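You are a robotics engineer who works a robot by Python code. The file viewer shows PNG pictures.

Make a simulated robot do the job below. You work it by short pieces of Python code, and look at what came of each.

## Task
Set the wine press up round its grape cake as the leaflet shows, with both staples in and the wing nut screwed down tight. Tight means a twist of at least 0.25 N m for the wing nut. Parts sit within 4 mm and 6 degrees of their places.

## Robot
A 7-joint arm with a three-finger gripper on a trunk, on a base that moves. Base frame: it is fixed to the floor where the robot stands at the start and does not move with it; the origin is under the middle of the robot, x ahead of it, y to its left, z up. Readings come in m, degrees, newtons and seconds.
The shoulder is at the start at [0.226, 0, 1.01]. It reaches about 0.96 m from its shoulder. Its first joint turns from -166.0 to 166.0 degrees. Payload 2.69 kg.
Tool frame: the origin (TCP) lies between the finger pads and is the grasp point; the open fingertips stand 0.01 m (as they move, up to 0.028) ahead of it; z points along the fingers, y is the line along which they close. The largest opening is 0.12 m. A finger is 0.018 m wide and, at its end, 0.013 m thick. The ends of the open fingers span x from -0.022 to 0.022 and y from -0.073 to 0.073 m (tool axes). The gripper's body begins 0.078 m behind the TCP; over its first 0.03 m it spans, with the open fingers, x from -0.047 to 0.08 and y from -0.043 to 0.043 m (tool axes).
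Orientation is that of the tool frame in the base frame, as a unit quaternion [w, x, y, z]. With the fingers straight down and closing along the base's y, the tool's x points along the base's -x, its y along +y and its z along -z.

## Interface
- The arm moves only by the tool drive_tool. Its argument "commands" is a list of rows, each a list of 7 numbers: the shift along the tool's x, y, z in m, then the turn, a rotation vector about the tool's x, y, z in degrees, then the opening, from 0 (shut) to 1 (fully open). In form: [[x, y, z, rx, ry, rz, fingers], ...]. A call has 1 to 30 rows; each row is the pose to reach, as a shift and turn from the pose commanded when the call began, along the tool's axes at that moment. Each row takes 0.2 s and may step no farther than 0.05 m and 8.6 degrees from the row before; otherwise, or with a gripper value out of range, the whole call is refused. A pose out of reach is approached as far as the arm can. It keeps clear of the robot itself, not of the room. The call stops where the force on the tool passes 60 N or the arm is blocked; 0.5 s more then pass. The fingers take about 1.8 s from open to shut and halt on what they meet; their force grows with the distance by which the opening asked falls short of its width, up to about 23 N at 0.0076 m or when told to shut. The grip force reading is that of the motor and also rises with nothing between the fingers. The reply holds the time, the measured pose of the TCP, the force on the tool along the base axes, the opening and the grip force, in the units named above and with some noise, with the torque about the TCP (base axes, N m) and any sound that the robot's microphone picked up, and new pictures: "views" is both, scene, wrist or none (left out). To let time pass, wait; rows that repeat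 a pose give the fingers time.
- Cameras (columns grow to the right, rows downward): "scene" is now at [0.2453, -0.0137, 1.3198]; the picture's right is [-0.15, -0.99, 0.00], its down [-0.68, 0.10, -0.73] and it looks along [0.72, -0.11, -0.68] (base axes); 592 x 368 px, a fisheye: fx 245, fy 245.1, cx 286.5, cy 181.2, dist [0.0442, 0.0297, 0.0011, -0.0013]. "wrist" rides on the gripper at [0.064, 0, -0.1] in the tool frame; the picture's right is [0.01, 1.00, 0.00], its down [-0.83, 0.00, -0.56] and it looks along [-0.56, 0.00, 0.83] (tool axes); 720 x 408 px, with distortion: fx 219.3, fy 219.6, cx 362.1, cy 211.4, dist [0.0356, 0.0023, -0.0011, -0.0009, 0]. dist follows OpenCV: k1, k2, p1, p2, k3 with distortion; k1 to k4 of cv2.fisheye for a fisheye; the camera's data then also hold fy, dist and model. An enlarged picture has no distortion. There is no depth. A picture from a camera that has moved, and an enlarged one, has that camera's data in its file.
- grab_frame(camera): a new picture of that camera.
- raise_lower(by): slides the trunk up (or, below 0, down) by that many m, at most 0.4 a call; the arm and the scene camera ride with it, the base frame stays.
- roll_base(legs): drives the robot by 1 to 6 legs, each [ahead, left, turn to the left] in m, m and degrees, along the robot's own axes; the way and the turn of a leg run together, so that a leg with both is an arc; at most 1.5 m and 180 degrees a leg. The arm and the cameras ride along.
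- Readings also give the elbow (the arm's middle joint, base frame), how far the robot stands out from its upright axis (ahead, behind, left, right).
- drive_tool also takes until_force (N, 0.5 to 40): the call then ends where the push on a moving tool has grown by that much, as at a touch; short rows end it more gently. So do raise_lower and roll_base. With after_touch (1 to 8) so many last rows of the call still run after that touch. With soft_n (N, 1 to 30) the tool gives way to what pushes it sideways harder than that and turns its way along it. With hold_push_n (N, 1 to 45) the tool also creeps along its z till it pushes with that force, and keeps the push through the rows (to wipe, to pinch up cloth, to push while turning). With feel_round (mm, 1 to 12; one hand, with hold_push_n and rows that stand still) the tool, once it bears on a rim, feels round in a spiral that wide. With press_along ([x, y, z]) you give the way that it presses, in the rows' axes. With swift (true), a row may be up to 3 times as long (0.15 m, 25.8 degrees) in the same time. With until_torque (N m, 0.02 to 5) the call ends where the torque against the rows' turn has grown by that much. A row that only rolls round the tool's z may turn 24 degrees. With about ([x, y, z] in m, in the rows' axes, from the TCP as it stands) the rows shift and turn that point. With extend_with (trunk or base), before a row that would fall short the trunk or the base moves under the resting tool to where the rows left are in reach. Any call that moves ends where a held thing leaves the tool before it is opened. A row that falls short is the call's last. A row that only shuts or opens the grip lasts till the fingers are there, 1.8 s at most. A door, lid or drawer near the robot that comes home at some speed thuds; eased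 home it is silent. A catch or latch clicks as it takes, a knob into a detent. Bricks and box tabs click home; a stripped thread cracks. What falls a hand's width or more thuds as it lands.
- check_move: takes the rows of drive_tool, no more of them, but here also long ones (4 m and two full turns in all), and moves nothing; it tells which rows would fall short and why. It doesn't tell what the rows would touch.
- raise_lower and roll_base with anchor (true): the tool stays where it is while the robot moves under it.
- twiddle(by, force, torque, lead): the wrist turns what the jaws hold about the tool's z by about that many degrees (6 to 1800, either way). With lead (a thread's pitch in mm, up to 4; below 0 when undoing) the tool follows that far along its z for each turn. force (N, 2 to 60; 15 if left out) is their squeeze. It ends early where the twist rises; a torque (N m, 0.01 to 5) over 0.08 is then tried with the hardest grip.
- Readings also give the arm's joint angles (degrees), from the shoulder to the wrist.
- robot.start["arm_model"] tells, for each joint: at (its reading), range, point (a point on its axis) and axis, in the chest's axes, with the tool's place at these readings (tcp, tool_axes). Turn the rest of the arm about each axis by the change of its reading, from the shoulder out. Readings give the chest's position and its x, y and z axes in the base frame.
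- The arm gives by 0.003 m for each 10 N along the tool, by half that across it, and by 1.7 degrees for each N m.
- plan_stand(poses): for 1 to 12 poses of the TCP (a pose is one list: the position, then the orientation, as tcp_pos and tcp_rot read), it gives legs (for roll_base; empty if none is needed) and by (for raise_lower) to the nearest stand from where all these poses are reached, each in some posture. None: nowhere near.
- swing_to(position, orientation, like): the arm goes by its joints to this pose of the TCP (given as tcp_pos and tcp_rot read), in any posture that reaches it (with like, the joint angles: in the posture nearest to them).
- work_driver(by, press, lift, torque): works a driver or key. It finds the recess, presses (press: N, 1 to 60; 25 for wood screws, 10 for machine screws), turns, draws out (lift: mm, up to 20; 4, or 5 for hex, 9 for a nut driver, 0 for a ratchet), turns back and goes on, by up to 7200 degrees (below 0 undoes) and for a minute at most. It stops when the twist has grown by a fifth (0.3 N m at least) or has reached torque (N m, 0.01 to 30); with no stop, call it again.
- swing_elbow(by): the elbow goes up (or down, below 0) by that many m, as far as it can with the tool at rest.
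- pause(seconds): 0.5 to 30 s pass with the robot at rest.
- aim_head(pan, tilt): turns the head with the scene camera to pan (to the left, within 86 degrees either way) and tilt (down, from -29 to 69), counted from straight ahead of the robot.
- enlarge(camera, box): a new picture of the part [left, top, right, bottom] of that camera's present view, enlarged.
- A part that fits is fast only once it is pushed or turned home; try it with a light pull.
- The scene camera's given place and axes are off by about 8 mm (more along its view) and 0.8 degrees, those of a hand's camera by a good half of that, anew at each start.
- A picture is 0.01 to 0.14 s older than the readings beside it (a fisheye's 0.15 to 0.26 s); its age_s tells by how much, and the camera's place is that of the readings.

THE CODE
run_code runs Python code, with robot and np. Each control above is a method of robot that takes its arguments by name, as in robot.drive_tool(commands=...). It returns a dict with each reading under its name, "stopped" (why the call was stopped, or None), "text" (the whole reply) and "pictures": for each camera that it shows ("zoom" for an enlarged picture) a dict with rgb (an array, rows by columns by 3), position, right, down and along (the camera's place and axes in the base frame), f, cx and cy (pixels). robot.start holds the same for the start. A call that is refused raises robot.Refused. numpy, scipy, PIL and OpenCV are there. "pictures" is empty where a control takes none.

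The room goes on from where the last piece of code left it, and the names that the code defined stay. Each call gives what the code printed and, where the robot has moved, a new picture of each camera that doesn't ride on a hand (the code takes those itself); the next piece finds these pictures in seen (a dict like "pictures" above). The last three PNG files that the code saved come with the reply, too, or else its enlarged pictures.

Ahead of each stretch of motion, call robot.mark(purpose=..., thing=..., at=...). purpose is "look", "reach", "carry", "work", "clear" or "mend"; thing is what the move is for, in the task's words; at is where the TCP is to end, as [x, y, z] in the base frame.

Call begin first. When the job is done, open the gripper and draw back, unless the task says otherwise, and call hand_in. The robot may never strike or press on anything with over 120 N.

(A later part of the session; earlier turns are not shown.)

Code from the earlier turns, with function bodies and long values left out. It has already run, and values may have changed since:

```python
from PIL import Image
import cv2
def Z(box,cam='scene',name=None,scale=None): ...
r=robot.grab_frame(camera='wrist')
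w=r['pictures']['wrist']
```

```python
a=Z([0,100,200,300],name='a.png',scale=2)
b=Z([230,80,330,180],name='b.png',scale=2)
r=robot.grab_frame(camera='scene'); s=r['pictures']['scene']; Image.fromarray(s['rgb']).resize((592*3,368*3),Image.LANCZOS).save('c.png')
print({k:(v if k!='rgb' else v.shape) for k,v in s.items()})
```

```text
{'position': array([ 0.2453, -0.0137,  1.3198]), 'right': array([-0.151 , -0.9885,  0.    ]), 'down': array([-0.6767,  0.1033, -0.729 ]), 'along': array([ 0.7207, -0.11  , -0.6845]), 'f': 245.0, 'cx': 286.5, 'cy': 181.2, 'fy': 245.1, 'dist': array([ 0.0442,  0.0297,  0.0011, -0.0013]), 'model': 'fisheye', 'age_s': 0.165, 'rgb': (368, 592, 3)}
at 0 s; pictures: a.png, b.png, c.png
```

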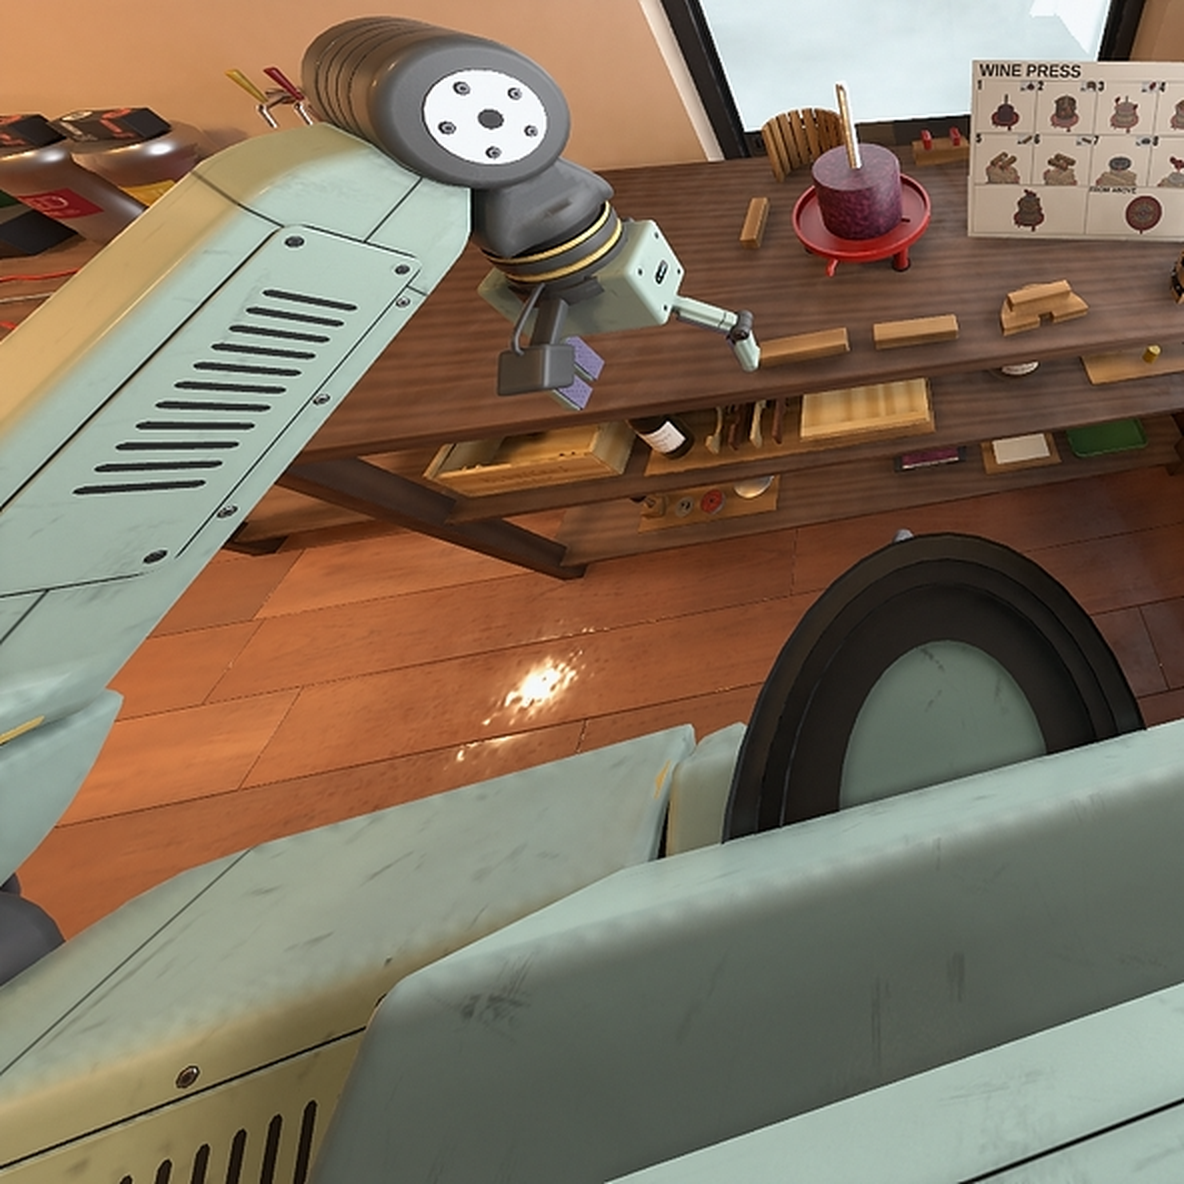

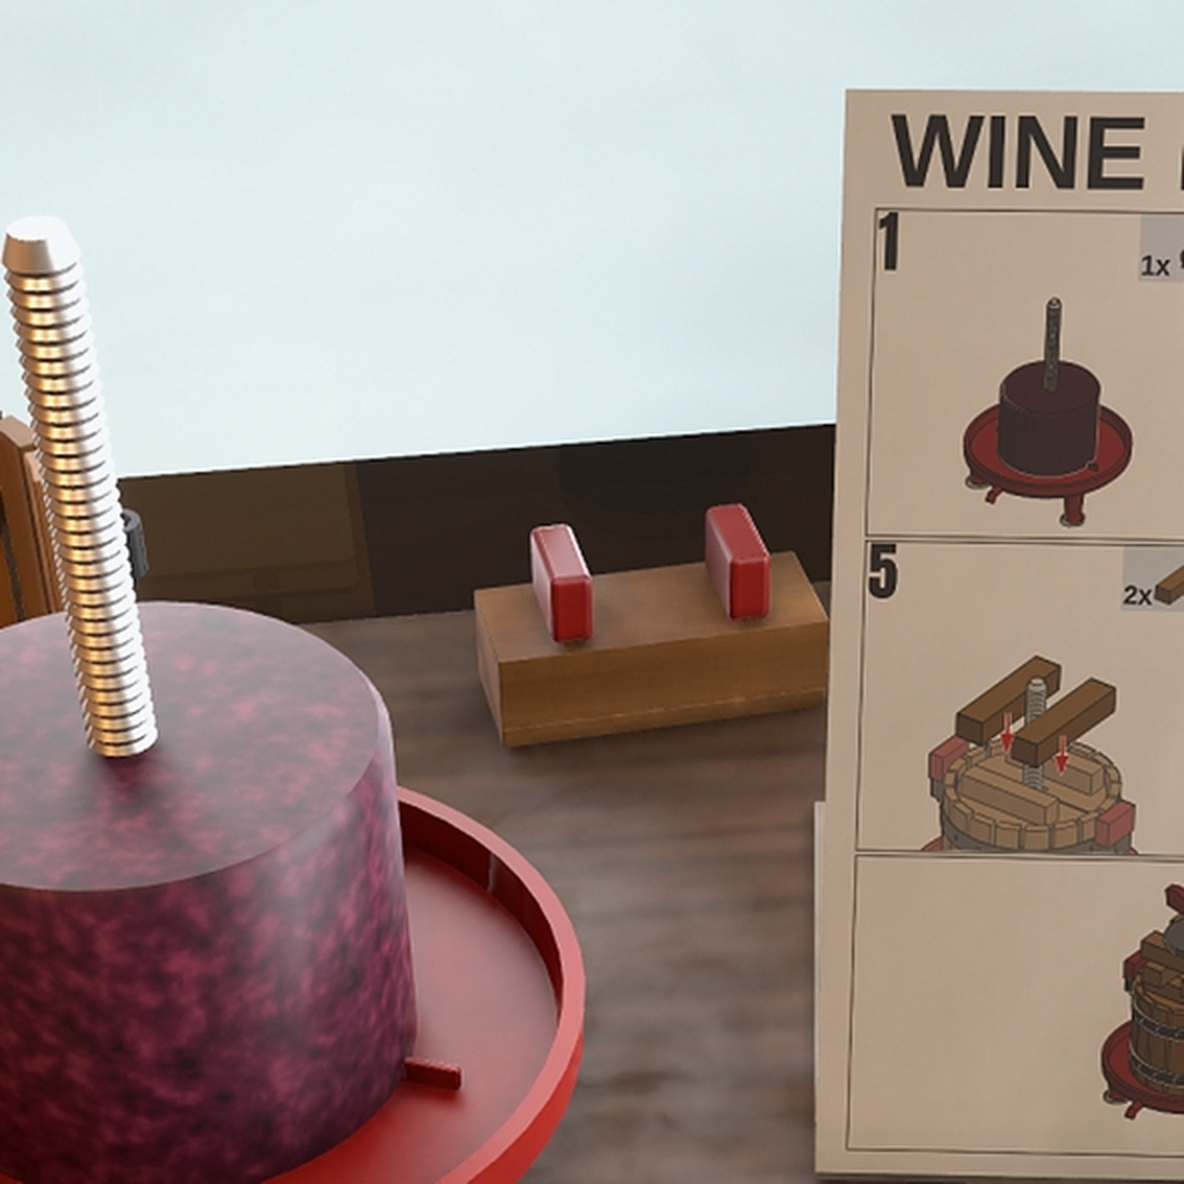

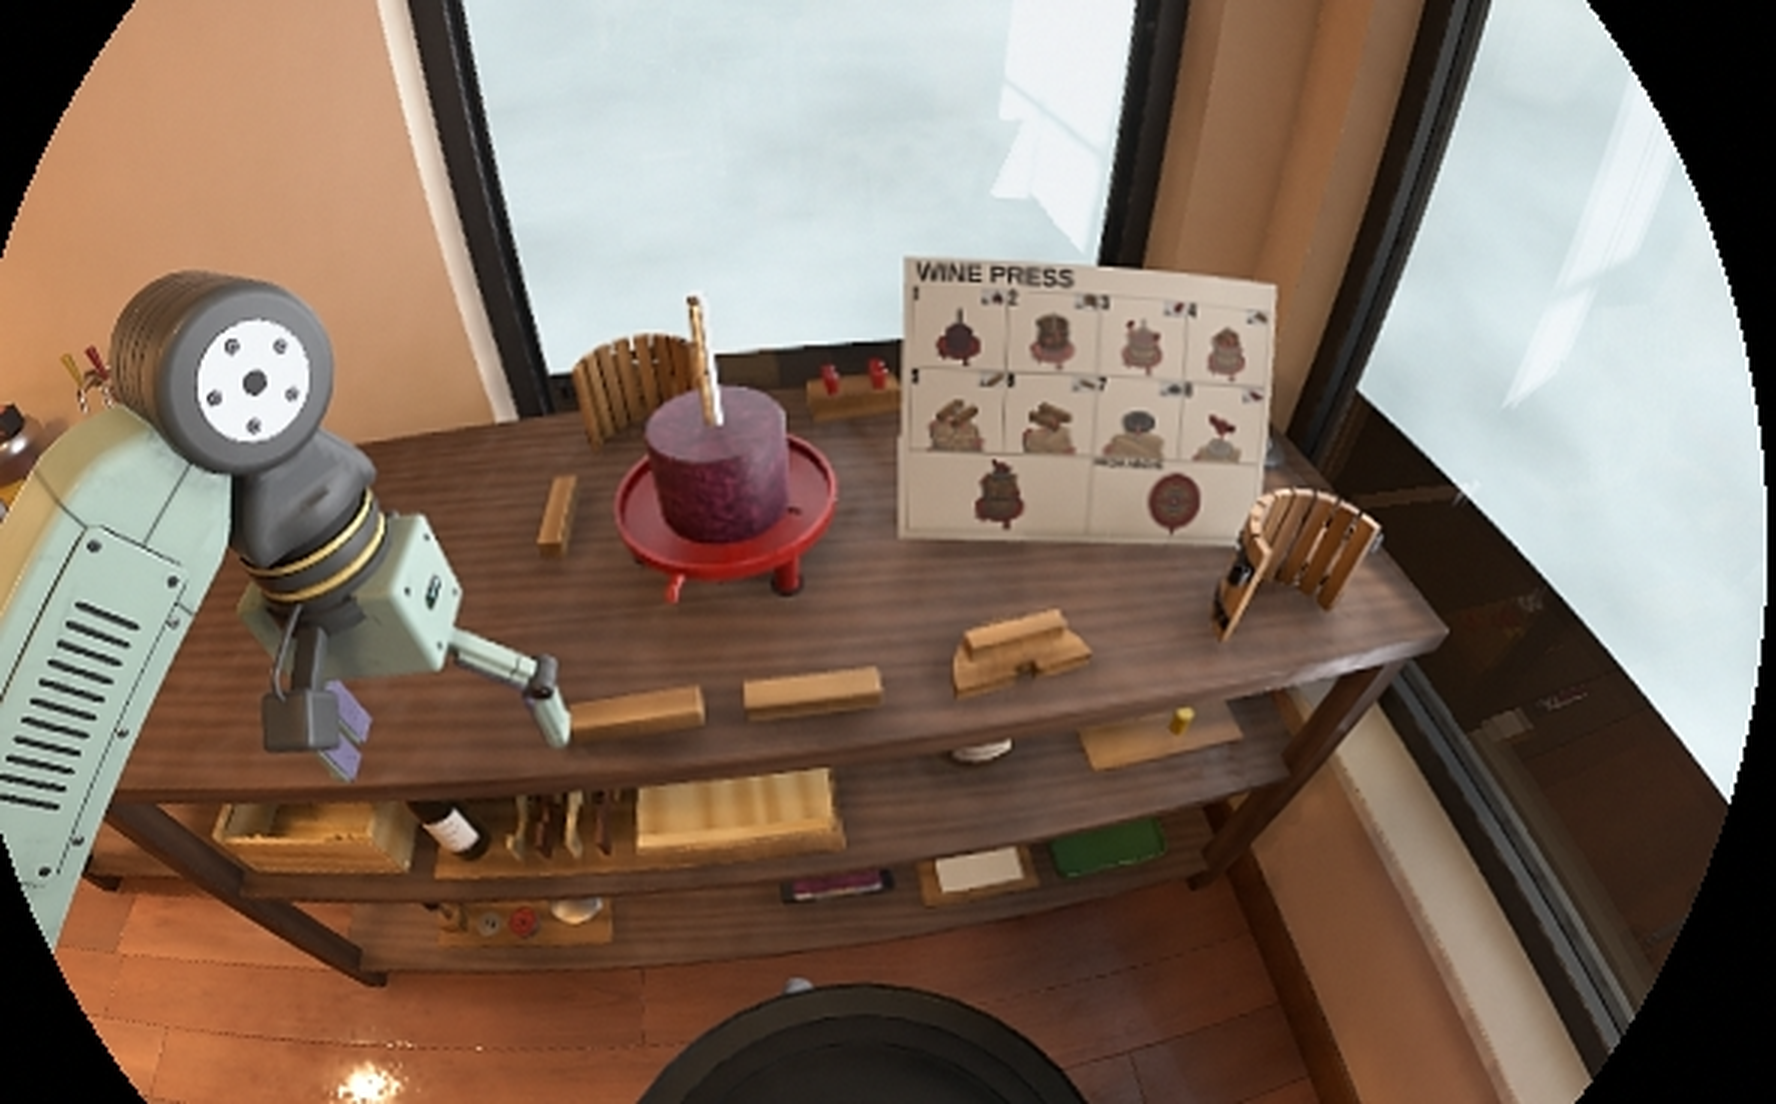

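```python
from scipy.spatial.transform import Rotation as Rot
from scipy.optimize import least_squares
from PIL import ImageDraw
np.set_printoptions(precision=4,suppress=True,linewidth=150)
def camR(p): 
    M=np.array([p['right'],p['down'],p['along']],float).T
    U,_,Vt=np.linalg.svd(M); return U@Vt
def ray(p,uv):
    uv=np.array(uv,float).reshape(-1,1,2)
    K=np.array([[p['f'],0,p['cx']],[0,p.get('fy',p['f']),p['cy']],[0,0,1]])
    m=p.get('model')
    if m=='fisheye': n=cv2.fisheye.undistortPoints(uv,K,np.array(p['dist']))
    elif m=='radial': n=cv2.undistortPointsIter(uv,K,np.array(p['dist']),None,None,(3,100,1e-9))
    else: n=(uv-[p['cx'],p['cy']])/[p['f'],p.get('fy',p['f'])]
    n=n.reshape(-1,2); d=np.c_[n,np.ones(len(n))]@camR(p).T
    d/=np.linalg.norm(d,axis=1)[:,None]
    return d if len(d)>1 else d[0]
def proj(p,X):
    X=np.array(X,float).reshape(-1,3); c=(X-p['position'])@camR(p)
    K=np.array([[p['f'],0,p['cx']],[0,p.get('fy',p['f']),p['cy']],[0,0,1]])
    m=p.get('model')
    if m=='fisheye': uv=cv2.fisheye.projectPoints(c.reshape(-1,1,3),np.zeros(3),np.zeros(3),K,np.array(p['dist']))[0].reshape(-1,2)
    elif m=='radial': uv=cv2.projectPoints(c.reshape(-1,1,3),np.zeros(3),np.zeros(3),K,np.array(p['dist']))[0].reshape(-1,2)
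    else: uv=c[:,:2]/c[:,2:]*[p['f'],p.get('fy',p['f'])]+[p['cx'],p['cy']]
    return uv if len(uv)>1 else uv[0]
def onz(p,uv,z):
    d=np.atleast_2d(ray(p,uv)); t=(z-p['position'][2])/d[:,2]; X=p['position']+d*t[:,None]
    return X if len(X)>1 else X[0]
def tri(obs):
    A=np.zeros((3,3));b=np.zeros(3)
    for p,uv in obs:
        d=ray(p,uv);M=np.eye(3)-np.outer(d,d);A+=M;b+=M@p['position']
    X=np.linalg.solve(A,b)
    return X,[float(np.linalg.norm(np.cross(X-p['position'],ray(p,uv)))) for p,uv in obs]
def up(p,s=2):
    q=dict(p); im=Image.fromarray(p['rgb']); q['rgb']=np.array(im.resize((im.width*s,im.height*s),Image.LANCZOS))
    q['f']=p['f']*s; q['fy']=p.get('fy',p['f'])*s; q['cx']=(p['cx']+.5)*s-.5; q['cy']=(p['cy']+.5)*s-.5
    return q
def save(p,name): Image.fromarray(p['rgb']).save(name)
def ZZ(box,cam='scene',name=None,s=2):
    p=up(robot.enlarge(camera=cam, box=[float(x) for x in box])['pictures']['zoom'],s)
    if name: save(p,name)
    return p
S0=s;W0=w
w0a=ZZ([200,180,400,340],'wrist','a.png')
s0a=ZZ([170,140,310,260],'scene','b.png')
print({k:(v if k!='rgb' else v.shape) for k,v in w0a.items()})
print({k:(v if k!='rgb' else v.shape) for k,v in s0a.items()})
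```

```text
{'position': array([0.4107, 0.196 , 1.0997]), 'right': array([-0.0055,  1.    , -0.0006]), 'down': array([0.8324, 0.0049, 0.5541]), 'along': array([ 0.5541,  0.0026, -0.8324]), 'f': 1139.8, 'cx': 1034.1, 'cy': 163.1, 'age_s': 0.039, 'rgb': (822, 1440, 3), 'fy': 1139.8}
{'position': array([ 0.2453, -0.0137,  1.3198]), 'right': array([-0.151 , -0.9885,  0.    ]), 'down': array([-0.6767,  0.1033, -0.729 ]), 'along': array([ 0.7207, -0.11  , -0.6845]), 'f': 1898.8, 'cx': 996.1, 'cy': 427.5, 'age_s': 0.165, 'rgb': (1184, 1184, 3), 'fy': 1898.8}
at 0 s; pictures: a.png, b.png
```

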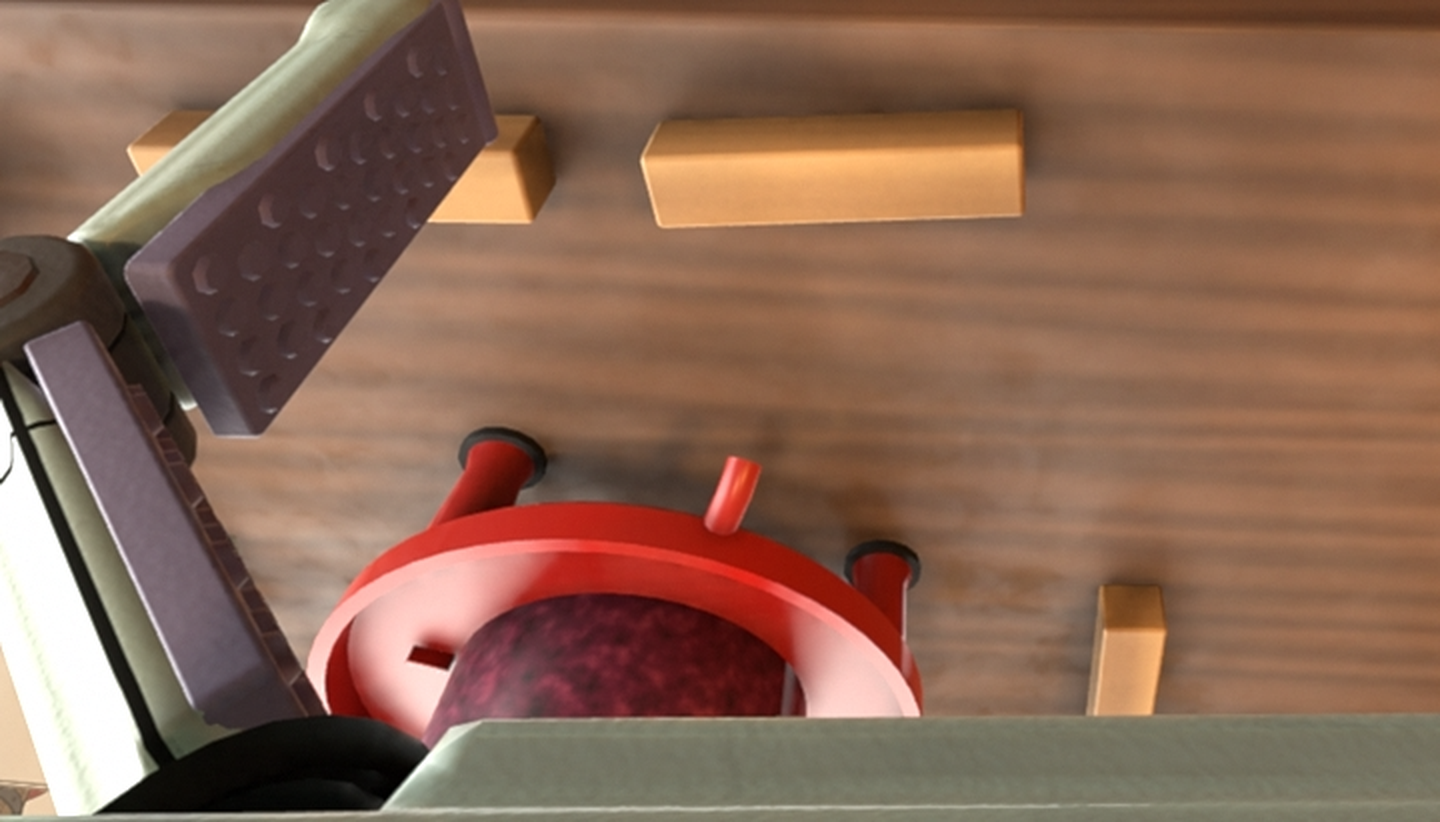

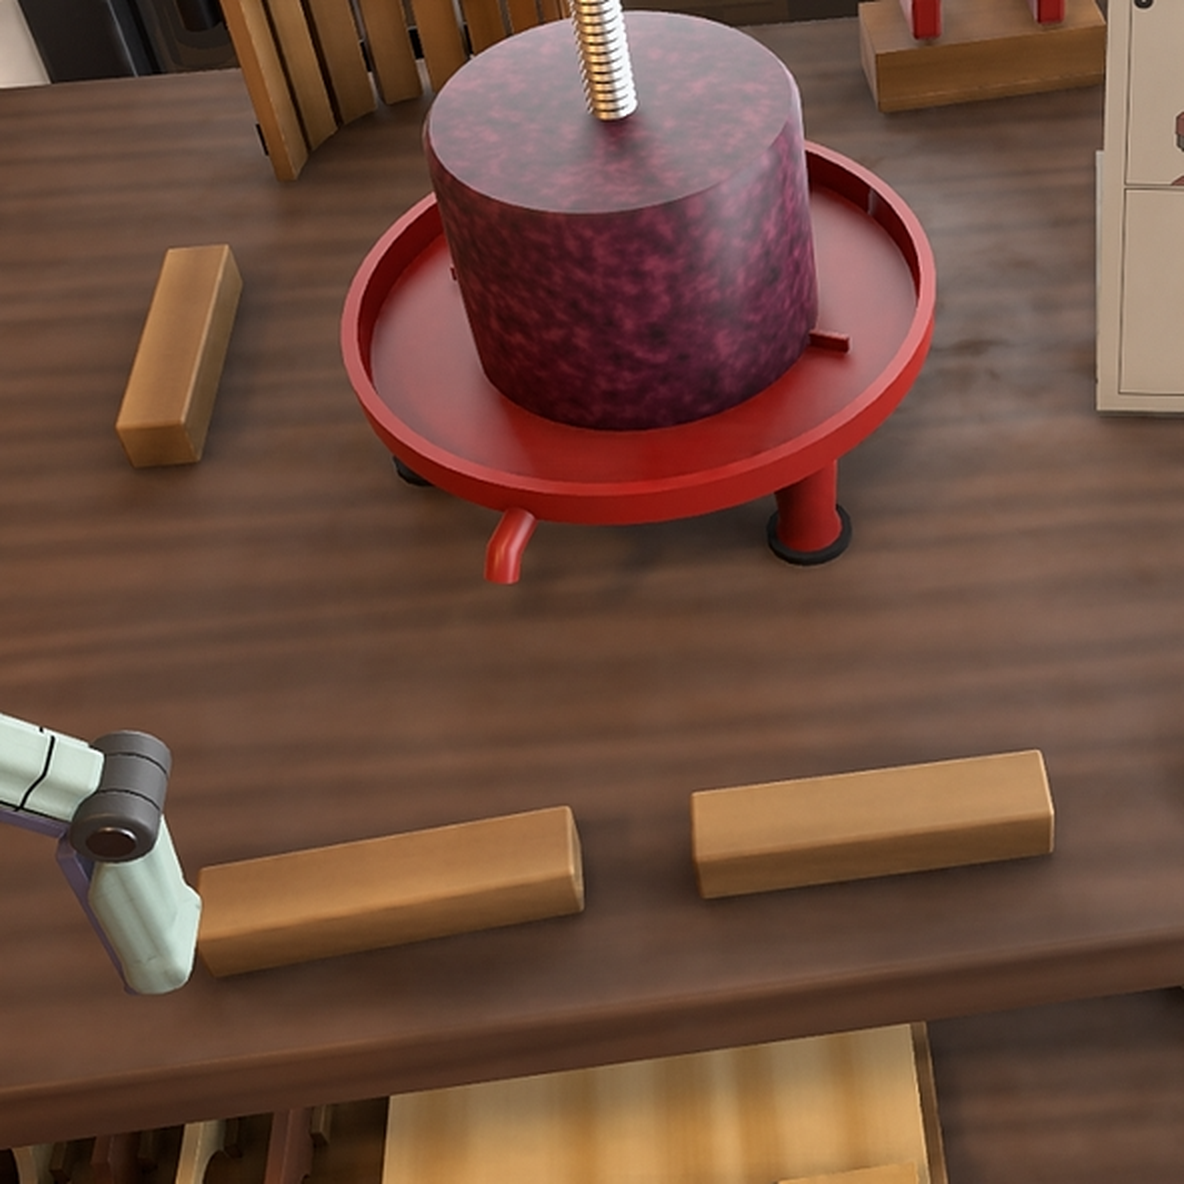

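```python
pairs={'A_tfr':((570,806),(659,227)),'A_tfl':((200,868),(1023,215)),'A_tnr':((574,872),(641,160)),'A_bnr':((583,910),(660,121)),'A_bnl':((214,976),(1021,110)),
'B_tfl':((692,793),(530,223)),'B_tnl':((696,860),(512,152)),'B_bnl':((704,898),(537,116)),'B_tnr':((1053,815),(128,150)),'B_bnr':((1053,850),(173,111)),
'C_tl':((117,429),(1166,630)),'C_tr':((184,425),(1103,628)),'C_bl':((133,466),(1160,587)),'C_br':((199,462),(1100,586)),'rib':((849,340),(407,660))}
for k,(a,b) in pairs.items():
    print(k,*tri([(s0a,a),(w0a,b)]))
```

```text
A_tfr [0.6412 0.0707 0.7914] [0.0010867595055414753, 0.0010867595055414558]
A_tfl [0.6416 0.1933 0.7826] [0.0013828846679779015, 0.0013828846679778994]
A_tnr [0.6152 0.0692 0.7904] [0.0008216829721108269, 0.0008216829721108905]
A_bnr [0.6143 0.0695 0.7684] [0.00032021785409870184, 0.00032021785409873626]
A_bnl [0.6164 0.1924 0.7557] [0.0007732753155691478, 0.0007732753155692495]
B_tfl [0.6372 0.0297 0.7953] [0.0008574440973121148, 0.0008574440973119864]
B_tnl [0.611  0.0295 0.7933] [0.00025429674594103533, 0.0002542967459409299]
B_bnl [0.6113 0.0292 0.7707] [0.0002443232569434949, 0.0002443232569434124]
B_tnr [ 0.607  -0.0878  0.7992] [0.0004235416358909083, 0.0004235416358905003]
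B_bnr [ 0.6077 -0.0885  0.7762] [0.0005922404912651763, 0.0005922404912650287]
C_tl [0.8514 0.2539 0.798 ] [0.003235772539456092, 0.0032357725394562037]
C_tr [0.8474 0.2265 0.7999] [0.003090896630972879, 0.003090896630972877]
C_bl [0.8511 0.2536 0.777 ] [0.0028072083422163714, 0.002807208342216175]
C_br [0.8477 0.2264 0.7788] [0.002979716527775823, 0.002979716527775662]
rib [ 0.8087 -0.0413  0.842 ] [0.0019851828700840177, 0.0019851828700840454]
at 0 s; pictures: none, as the robot has not moved
```

```python
s0p=ZZ([195,90,290,205],'scene','a.png')
s0h1=ZZ([185,100,245,160],'scene','b.png')
s0h2=ZZ([398,155,468,220],'scene','c.png')
zt=0.77
for n,uv in {'table front right':(1447/3,630/3),'table back right':(1272/3,425/3),'back edge':(800/3,385/3),'back edge l':(500/3,422/3),'front edge':(700/3,762/3),'leaf bl':(899/3,537/3),'leaf br':(1240/3,547/3),'staple block bl':(812/3,420/3),'washer':(1270/3,455/3)}.items():
    print(n,onz(S0,uv,zt))
print(ray(S0,(905/3,257/3)),ray(S0,(1277/3,284/3)))
```

```text
table front right [ 0.5772 -0.7522  0.77  ]
table back right [ 0.9868 -0.75    0.77  ]
back edge [ 1.1685 -0.0676  0.77  ]
back edge l [1.1598 0.3779 0.77  ]
front edge [0.575 0.074 0.77 ]
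leaf bl [ 0.8281 -0.1468  0.77  ]
leaf br [ 0.7508 -0.5438  0.77  ]
staple block bl [ 1.074  -0.0755  0.77  ]
washer [ 0.9166 -0.6985  0.77  ]
[ 0.9122 -0.1999 -0.3578] [ 0.7115 -0.6306 -0.3099]
at 0 s; pictures: a.png, b.png, c.png
```

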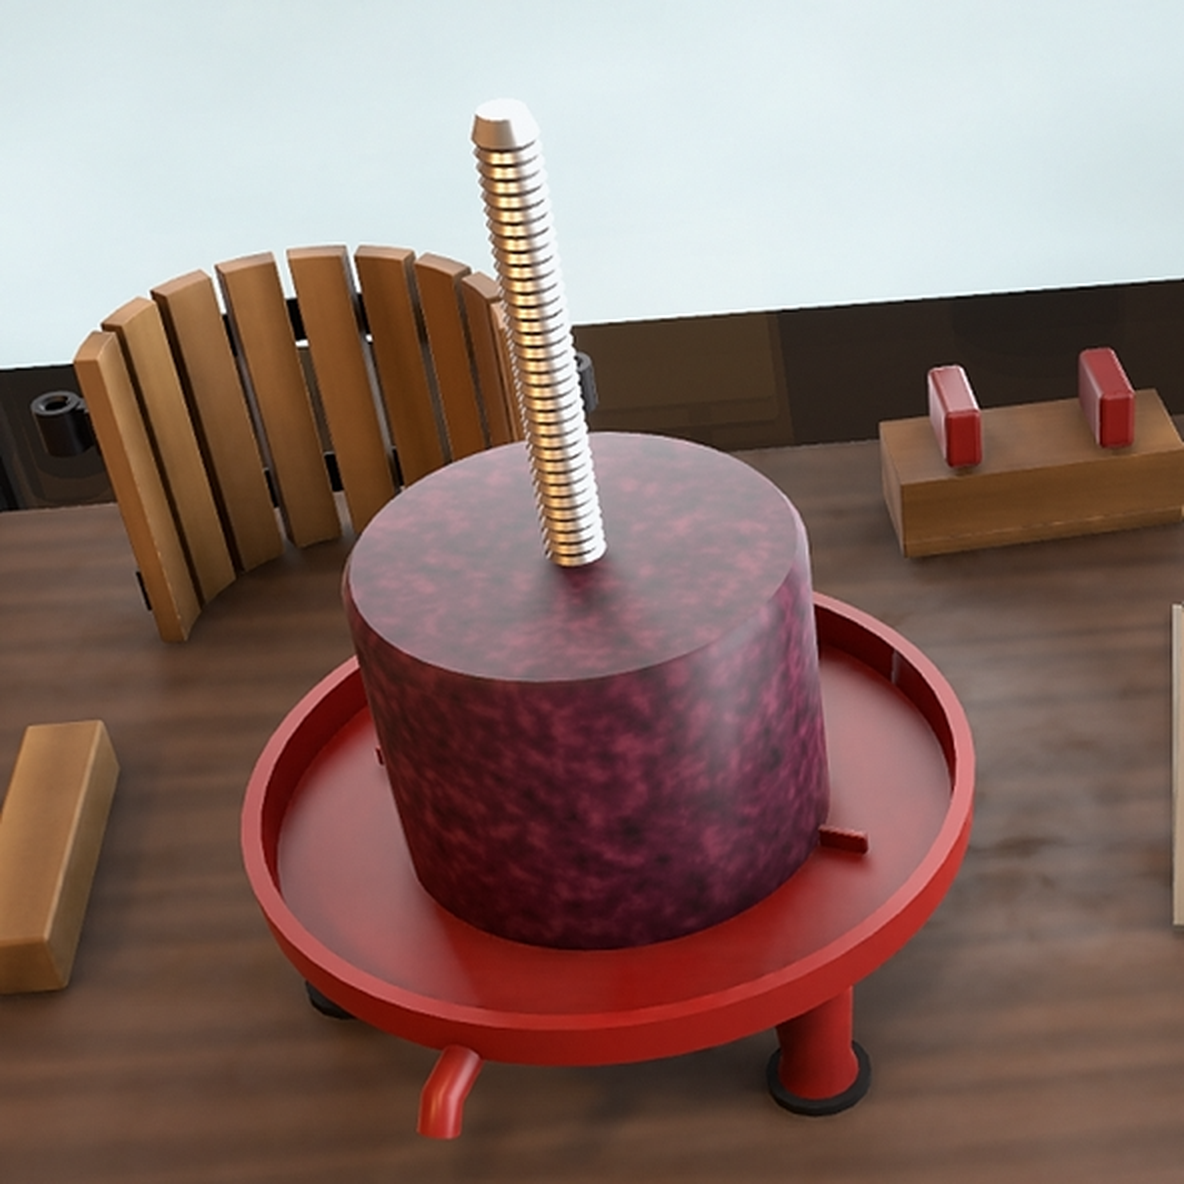

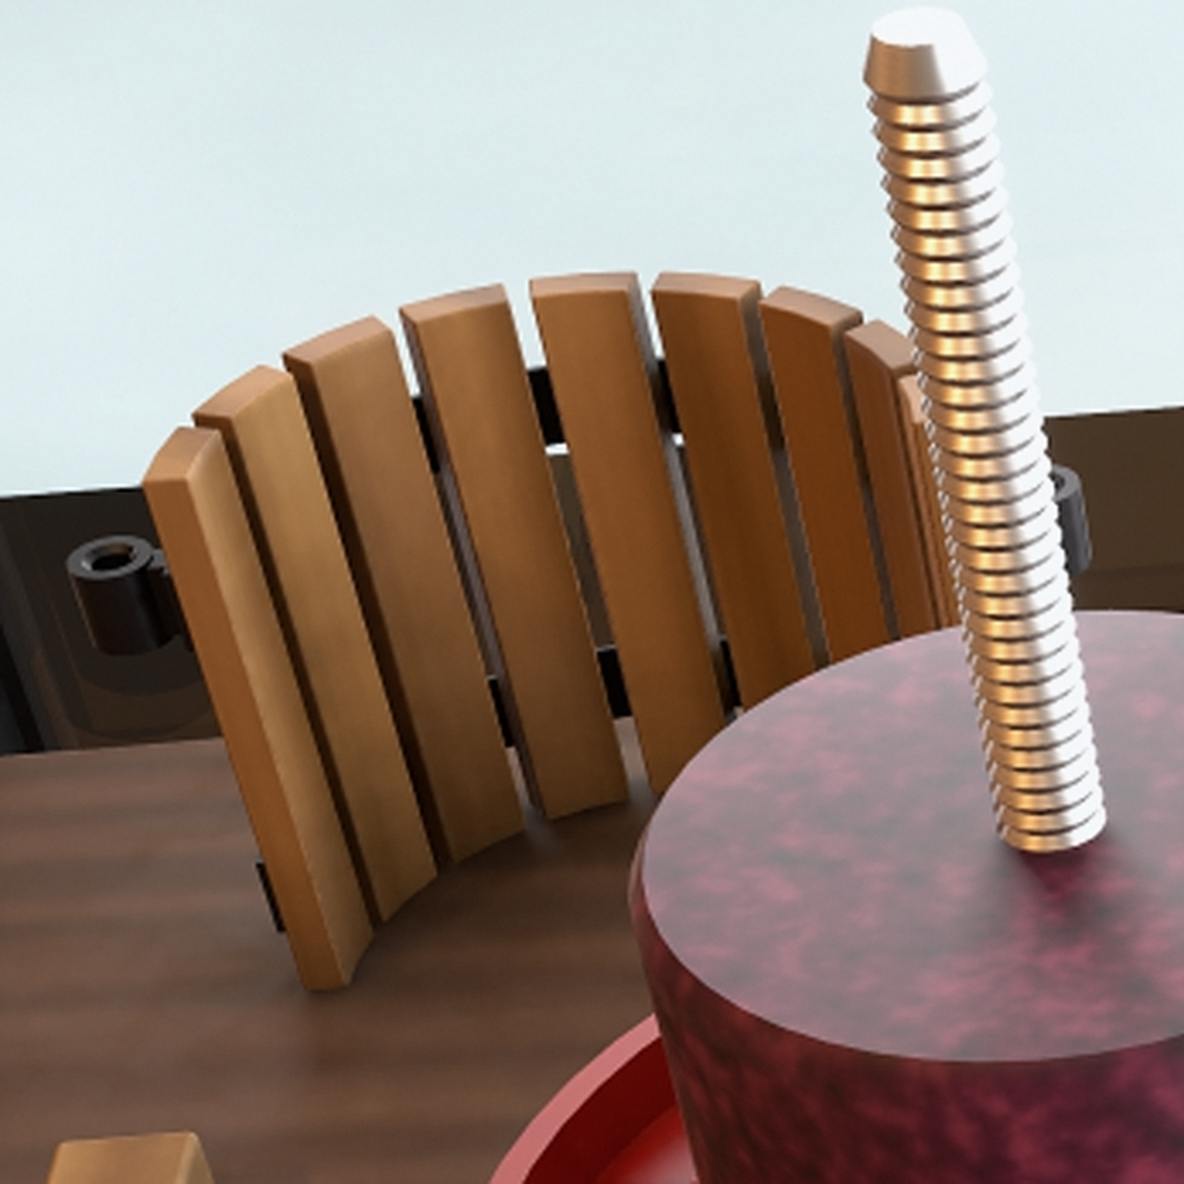

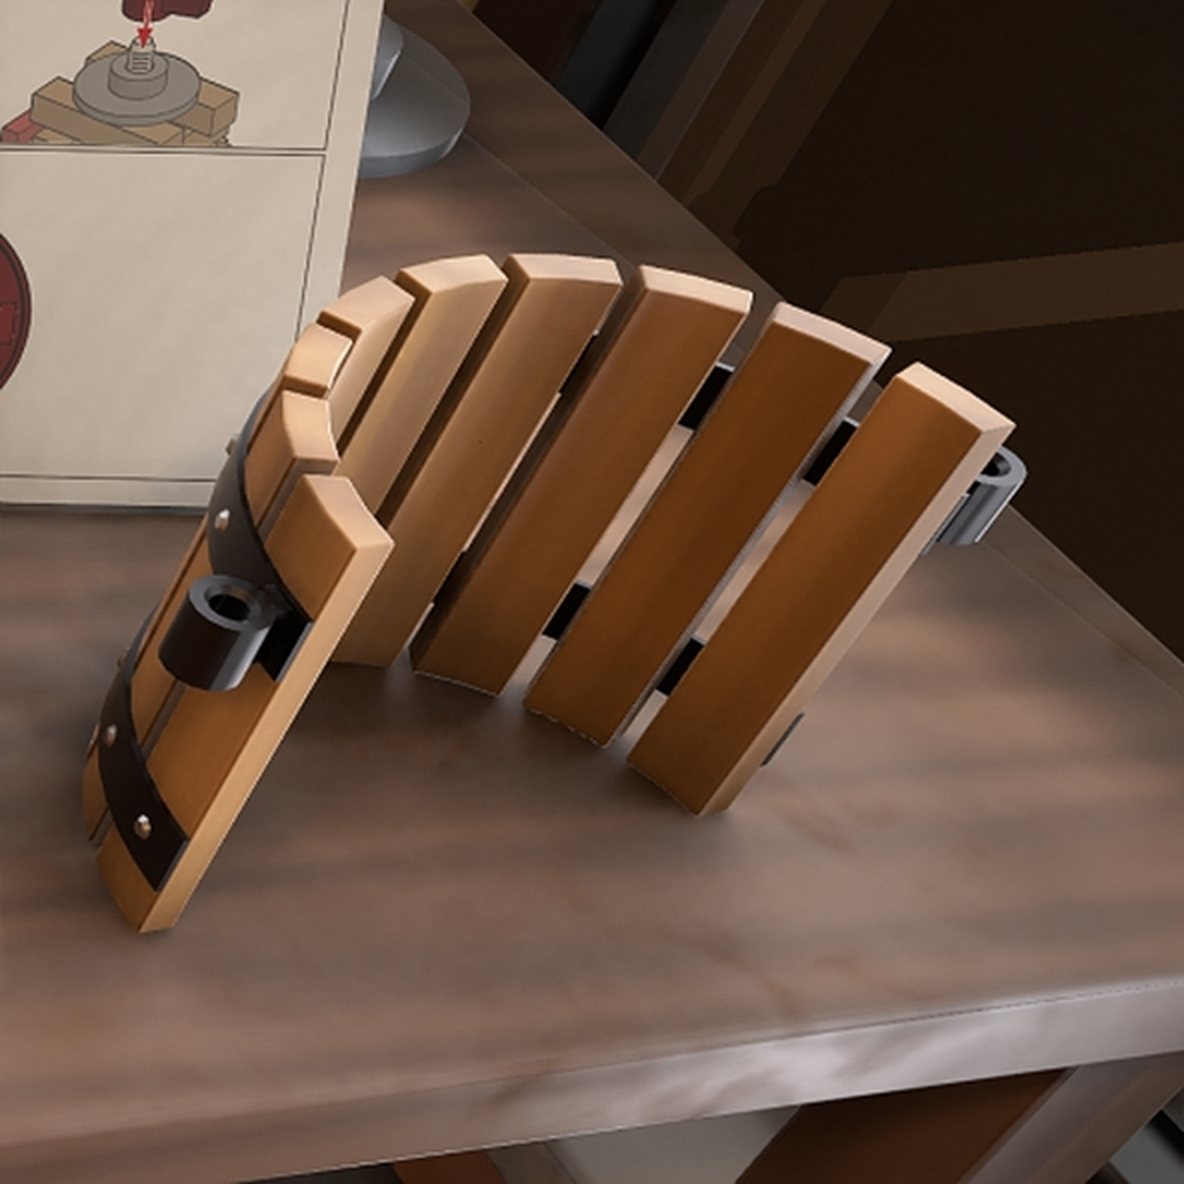

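```python
# (stave, end(0/1), outer(1)/inner(0), top(1)/bottom(0)) : uv
H2obs={(0,0,1,1):(356,549),(0,0,0,1):(393,542),(0,1,0,1):(347,477),(0,1,1,1):(304,476),
(1,0,1,1):(299,460),(1,0,0,1):(337,460),(1,1,0,1):(327,401),(1,1,1,1):(284,392),
(2,0,1,1):(284,376),(2,0,0,1):(329,386),(2,1,0,1):(351,340),(2,1,1,1):(311,324),
(3,0,1,1):(321,311),(3,0,0,1):(360,328),(3,1,0,1):(413,298),(3,1,1,1):(381,276),
(4,0,1,1):(400,270),(4,0,0,1):(430,291),(4,1,0,1):(506,278),(4,1,1,1):(484,255),
(5,0,1,1):(507,255),(5,0,0,1):(526,278),(5,1,0,1):(621,282),(5,1,1,1):(612,260),
(6,0,1,1):(640,266),(6,0,0,1):(642,288),(6,1,0,1):(746,311),(6,1,1,1):(751,293),
(7,0,1,1):(780,303),(7,0,0,1):(772,320),(7,1,0,1):(872,363),(7,1,1,1):(890,349),
(8,0,1,1):(917,363),(8,0,0,1):(898,376),(8,1,0,1):(982,432),(8,1,1,1):(1014,425),
(0,0,1,0):(139,932),(0,0,0,0):(176,928),(8,1,0,0):(698,815),(8,1,1,0):(727,809),(8,0,0,0):(627,762),(7,1,0,0):(606,747),(7,0,0,0):(524,705),(6,1,0,0):(499,696),(6,0,0,0):(413,671)}
H1obs={(0,0,1,1):(143,480),(0,0,0,1):(186,480),(0,1,0,1):(218,431),(0,1,1,1):(178,427),
(1,0,1,1):(192,414),(1,0,0,1):(228,419),(1,1,0,1):(291,375),(1,1,1,1):(262,365),
(2,0,1,1):(283,354),(2,0,0,1):(311,363),(2,1,0,1):(391,332),(2,1,1,1):(372,316),
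(3,0,1,1):(400,308),(3,0,0,1):(414,325),(3,1,0,1):(503,301),(3,1,1,1):(502,284),
(4,0,1,1):(530,280),(4,0,0,1):(533,296),(4,1,0,1):(627,290),(4,1,1,1):(635,272),
(5,0,1,1):(661,272),(5,0,0,1):(652,290),(5,1,0,1):(740,297),(5,1,1,1):(760,282),
(6,0,1,1):(782,286),(6,0,0,1):(761,303),(6,1,0,1):(828,324),(6,1,1,1):(861,314),
(7,0,1,1):(876,321),(7,0,0,1):(845,334),(7,1,0,1):(891,368),
(0,0,1,0):(305,990),(0,0,0,0):(347,989),(0,1,0,0):(374,930),(1,0,0,0):(385,922),(1,1,0,0):(437,873),(2,0,0,0):(454,862),(2,1,0,0):(524,830),(3,0,0,0):(548,818),(3,1,0,0):(626,800)}
def half_local(keys,g):
    Ri,Ro,H,gap,eg=g
    out=[]
    for (i,e,o,t) in keys:
        pitch=(180-2*eg+gap)/9
        a=np.radians(90-eg-i*pitch-e*(pitch-gap)); r=Ro if o else Ri
        out.append([r*np.cos(a),r*np.sin(a),H*t])
    return np.array(out)
def Rz(d): return Rot.from_euler('z',d,degrees=True).as_matrix()
def corr(p,e):
    q=dict(p); R=camR(p); R2=R@Rot.from_rotvec(np.radians(e[3:6])).as_matrix()
    q['position']=p['position']+R@np.array(e[:3]); q['right'],q['down'],q['along']=R2.T
    return q
def res(x):
    g=x[6:11]; e=np.r_[0,0,0,x[11:14]]
    r=[]
    for (o,p,c) in ((H1obs,s0h1,x[:3]),(H2obs,s0h2,x[3:6])):
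        P=half_local(o.keys(),g)@Rz(c[2]).T+[c[0],c[1],zt]
        r.append((proj(corr(p,e),P)-np.array(list(o.values()))).ravel())
    r.append(x[11:14]/0.5*2)
    return np.concatenate(r)
f=least_squares(res,[1.05,.15,0,.62,-.55,10,.07,.08,.12,3,1,0,0,0],x_scale=[.01,.01,1,.01,.01,1,.01,.01,.01,1,1,1,1,1]);print(f.x,np.std(f.fun))
e0=np.r_[0,0,0,f.x[11:14]]
# press
def circ_res(p,uvs,c,r,z):
    P=onz(p,uvs,z); return np.linalg.norm(P[:,:2]-c,axis=1)-r
cake=[(350,578),(365,622),(420,660),(530,681),(650,668),(740,630),(795,560),(780,495),(720,450),(630,433),(500,447),(420,482),(370,527)]
rimo=[(241,830),(262,905),(330,972),(450,1020),(560,1029),(700,1010),(820,960),(920,880),(974,770),(955,695),(900,635),(830,598),(340,668),(280,728),(250,780)]
cakeb=[(430,900),(500,938),(600,951),(700,935),(780,888),(818,838)]
for n,u,z in (('cake',cake,.94),('rim',rimo,.85),('cakeb',cakeb,.835)):
  for dz in (-.01,0,.01):
    ff=least_squares(lambda x:circ_res(corr(s0p,e0),u,x[:2],x[2],z+dz),[.83,.03,.07]);print(n,z+dz,ff.x,np.std(ff.fun))
for z in (1.04,1.05,1.06,1.07): print(onz(corr(s0p,e0),(502,110),z))
```

```text
[ 1.0551  0.1426 -0.1204  0.6269 -0.5218  4.8327  0.0721  0.0806  0.1247  4.1807  2.1163  0.1134 -0.182   0.1938] 1.319755976231039
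cake 0.9299999999999999 [0.8509 0.0381 0.0661] 0.0005490528961701017
cake 0.94 [0.8354 0.0367 0.0644] 0.0005349673934456243
cake 0.95 [0.8198 0.0354 0.0627] 0.0005208818907219486
rim 0.84 [0.8572 0.0394 0.1174] 0.0007342913416599983
rim 0.85 [0.8444 0.0383 0.115 ] 0.0007189872286616578
rim 0.86 [0.8317 0.0372 0.1125] 0.0007036831156638237
cakeb 0.825 [0.8566 0.0394 0.0692] 0.0005604531623004876
cakeb 0.835 [0.8443 0.0384 0.0678] 0.0005491262996697412
cakeb 0.845 [0.8319 0.0373 0.0664] 0.0005377994370525961
[0.9085 0.0433 1.04  ]
[0.8848 0.0413 1.05  ]
[0.8611 0.0392 1.06  ]
[0.8374 0.0372 1.07  ]
at 0 s; pictures: none, as the robot has not moved
```

```python
s0l=ZZ([295,80,430,190],'scene','a.png')
r=robot.grab_frame(camera='wrist'); print(r.keys(), r['text'])
def quat(R): q=Rot.from_matrix(R).as_quat(); return [q[3],q[0],q[1],q[2]]
def Rq(q): return Rot.from_quat([q[1],q[2],q[3],q[0]]).as_matrix()
def Rdown(psi):
    c,s=np.cos(np.radians(psi)),np.sin(np.radians(psi))
    x=np.array([c,s,0]);z=np.array([0,0,-1.]);return np.c_[x,np.cross(z,x),z]
def pose(p,psi): return [float(v) for v in list(p)+quat(Rdown(psi))]
print(robot.plan_stand(poses=[pose((1.131,.143,.90),90),pose((1.131,.143,1.0),90),pose((.914,.006,1.0),65)])['text'])
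print(robot.plan_stand(poses=[pose((1.131,.143,.90),90),pose((1.131,.143,1.0),90),pose((.914,.006,1.0),65),pose((.703,-.515,.9),-85),pose((.776,.07,1.0),65)])['text'])
print(robot.plan_stand(poses=[pose((1.131,.143,.90),90)])['text'])
s0b=ZZ([200,260,380,368],'scene','b.png')
s0g=ZZ([60,150,200,270],'scene','c.png')
```

```text
dict_keys(['stopped', 'text', 'taken', 'pictures']) taken
legs: None
by: None
legs: None
by: None
legs: None
by: None
at 0 s; pictures: scene, a.png, b.png, c.png
```

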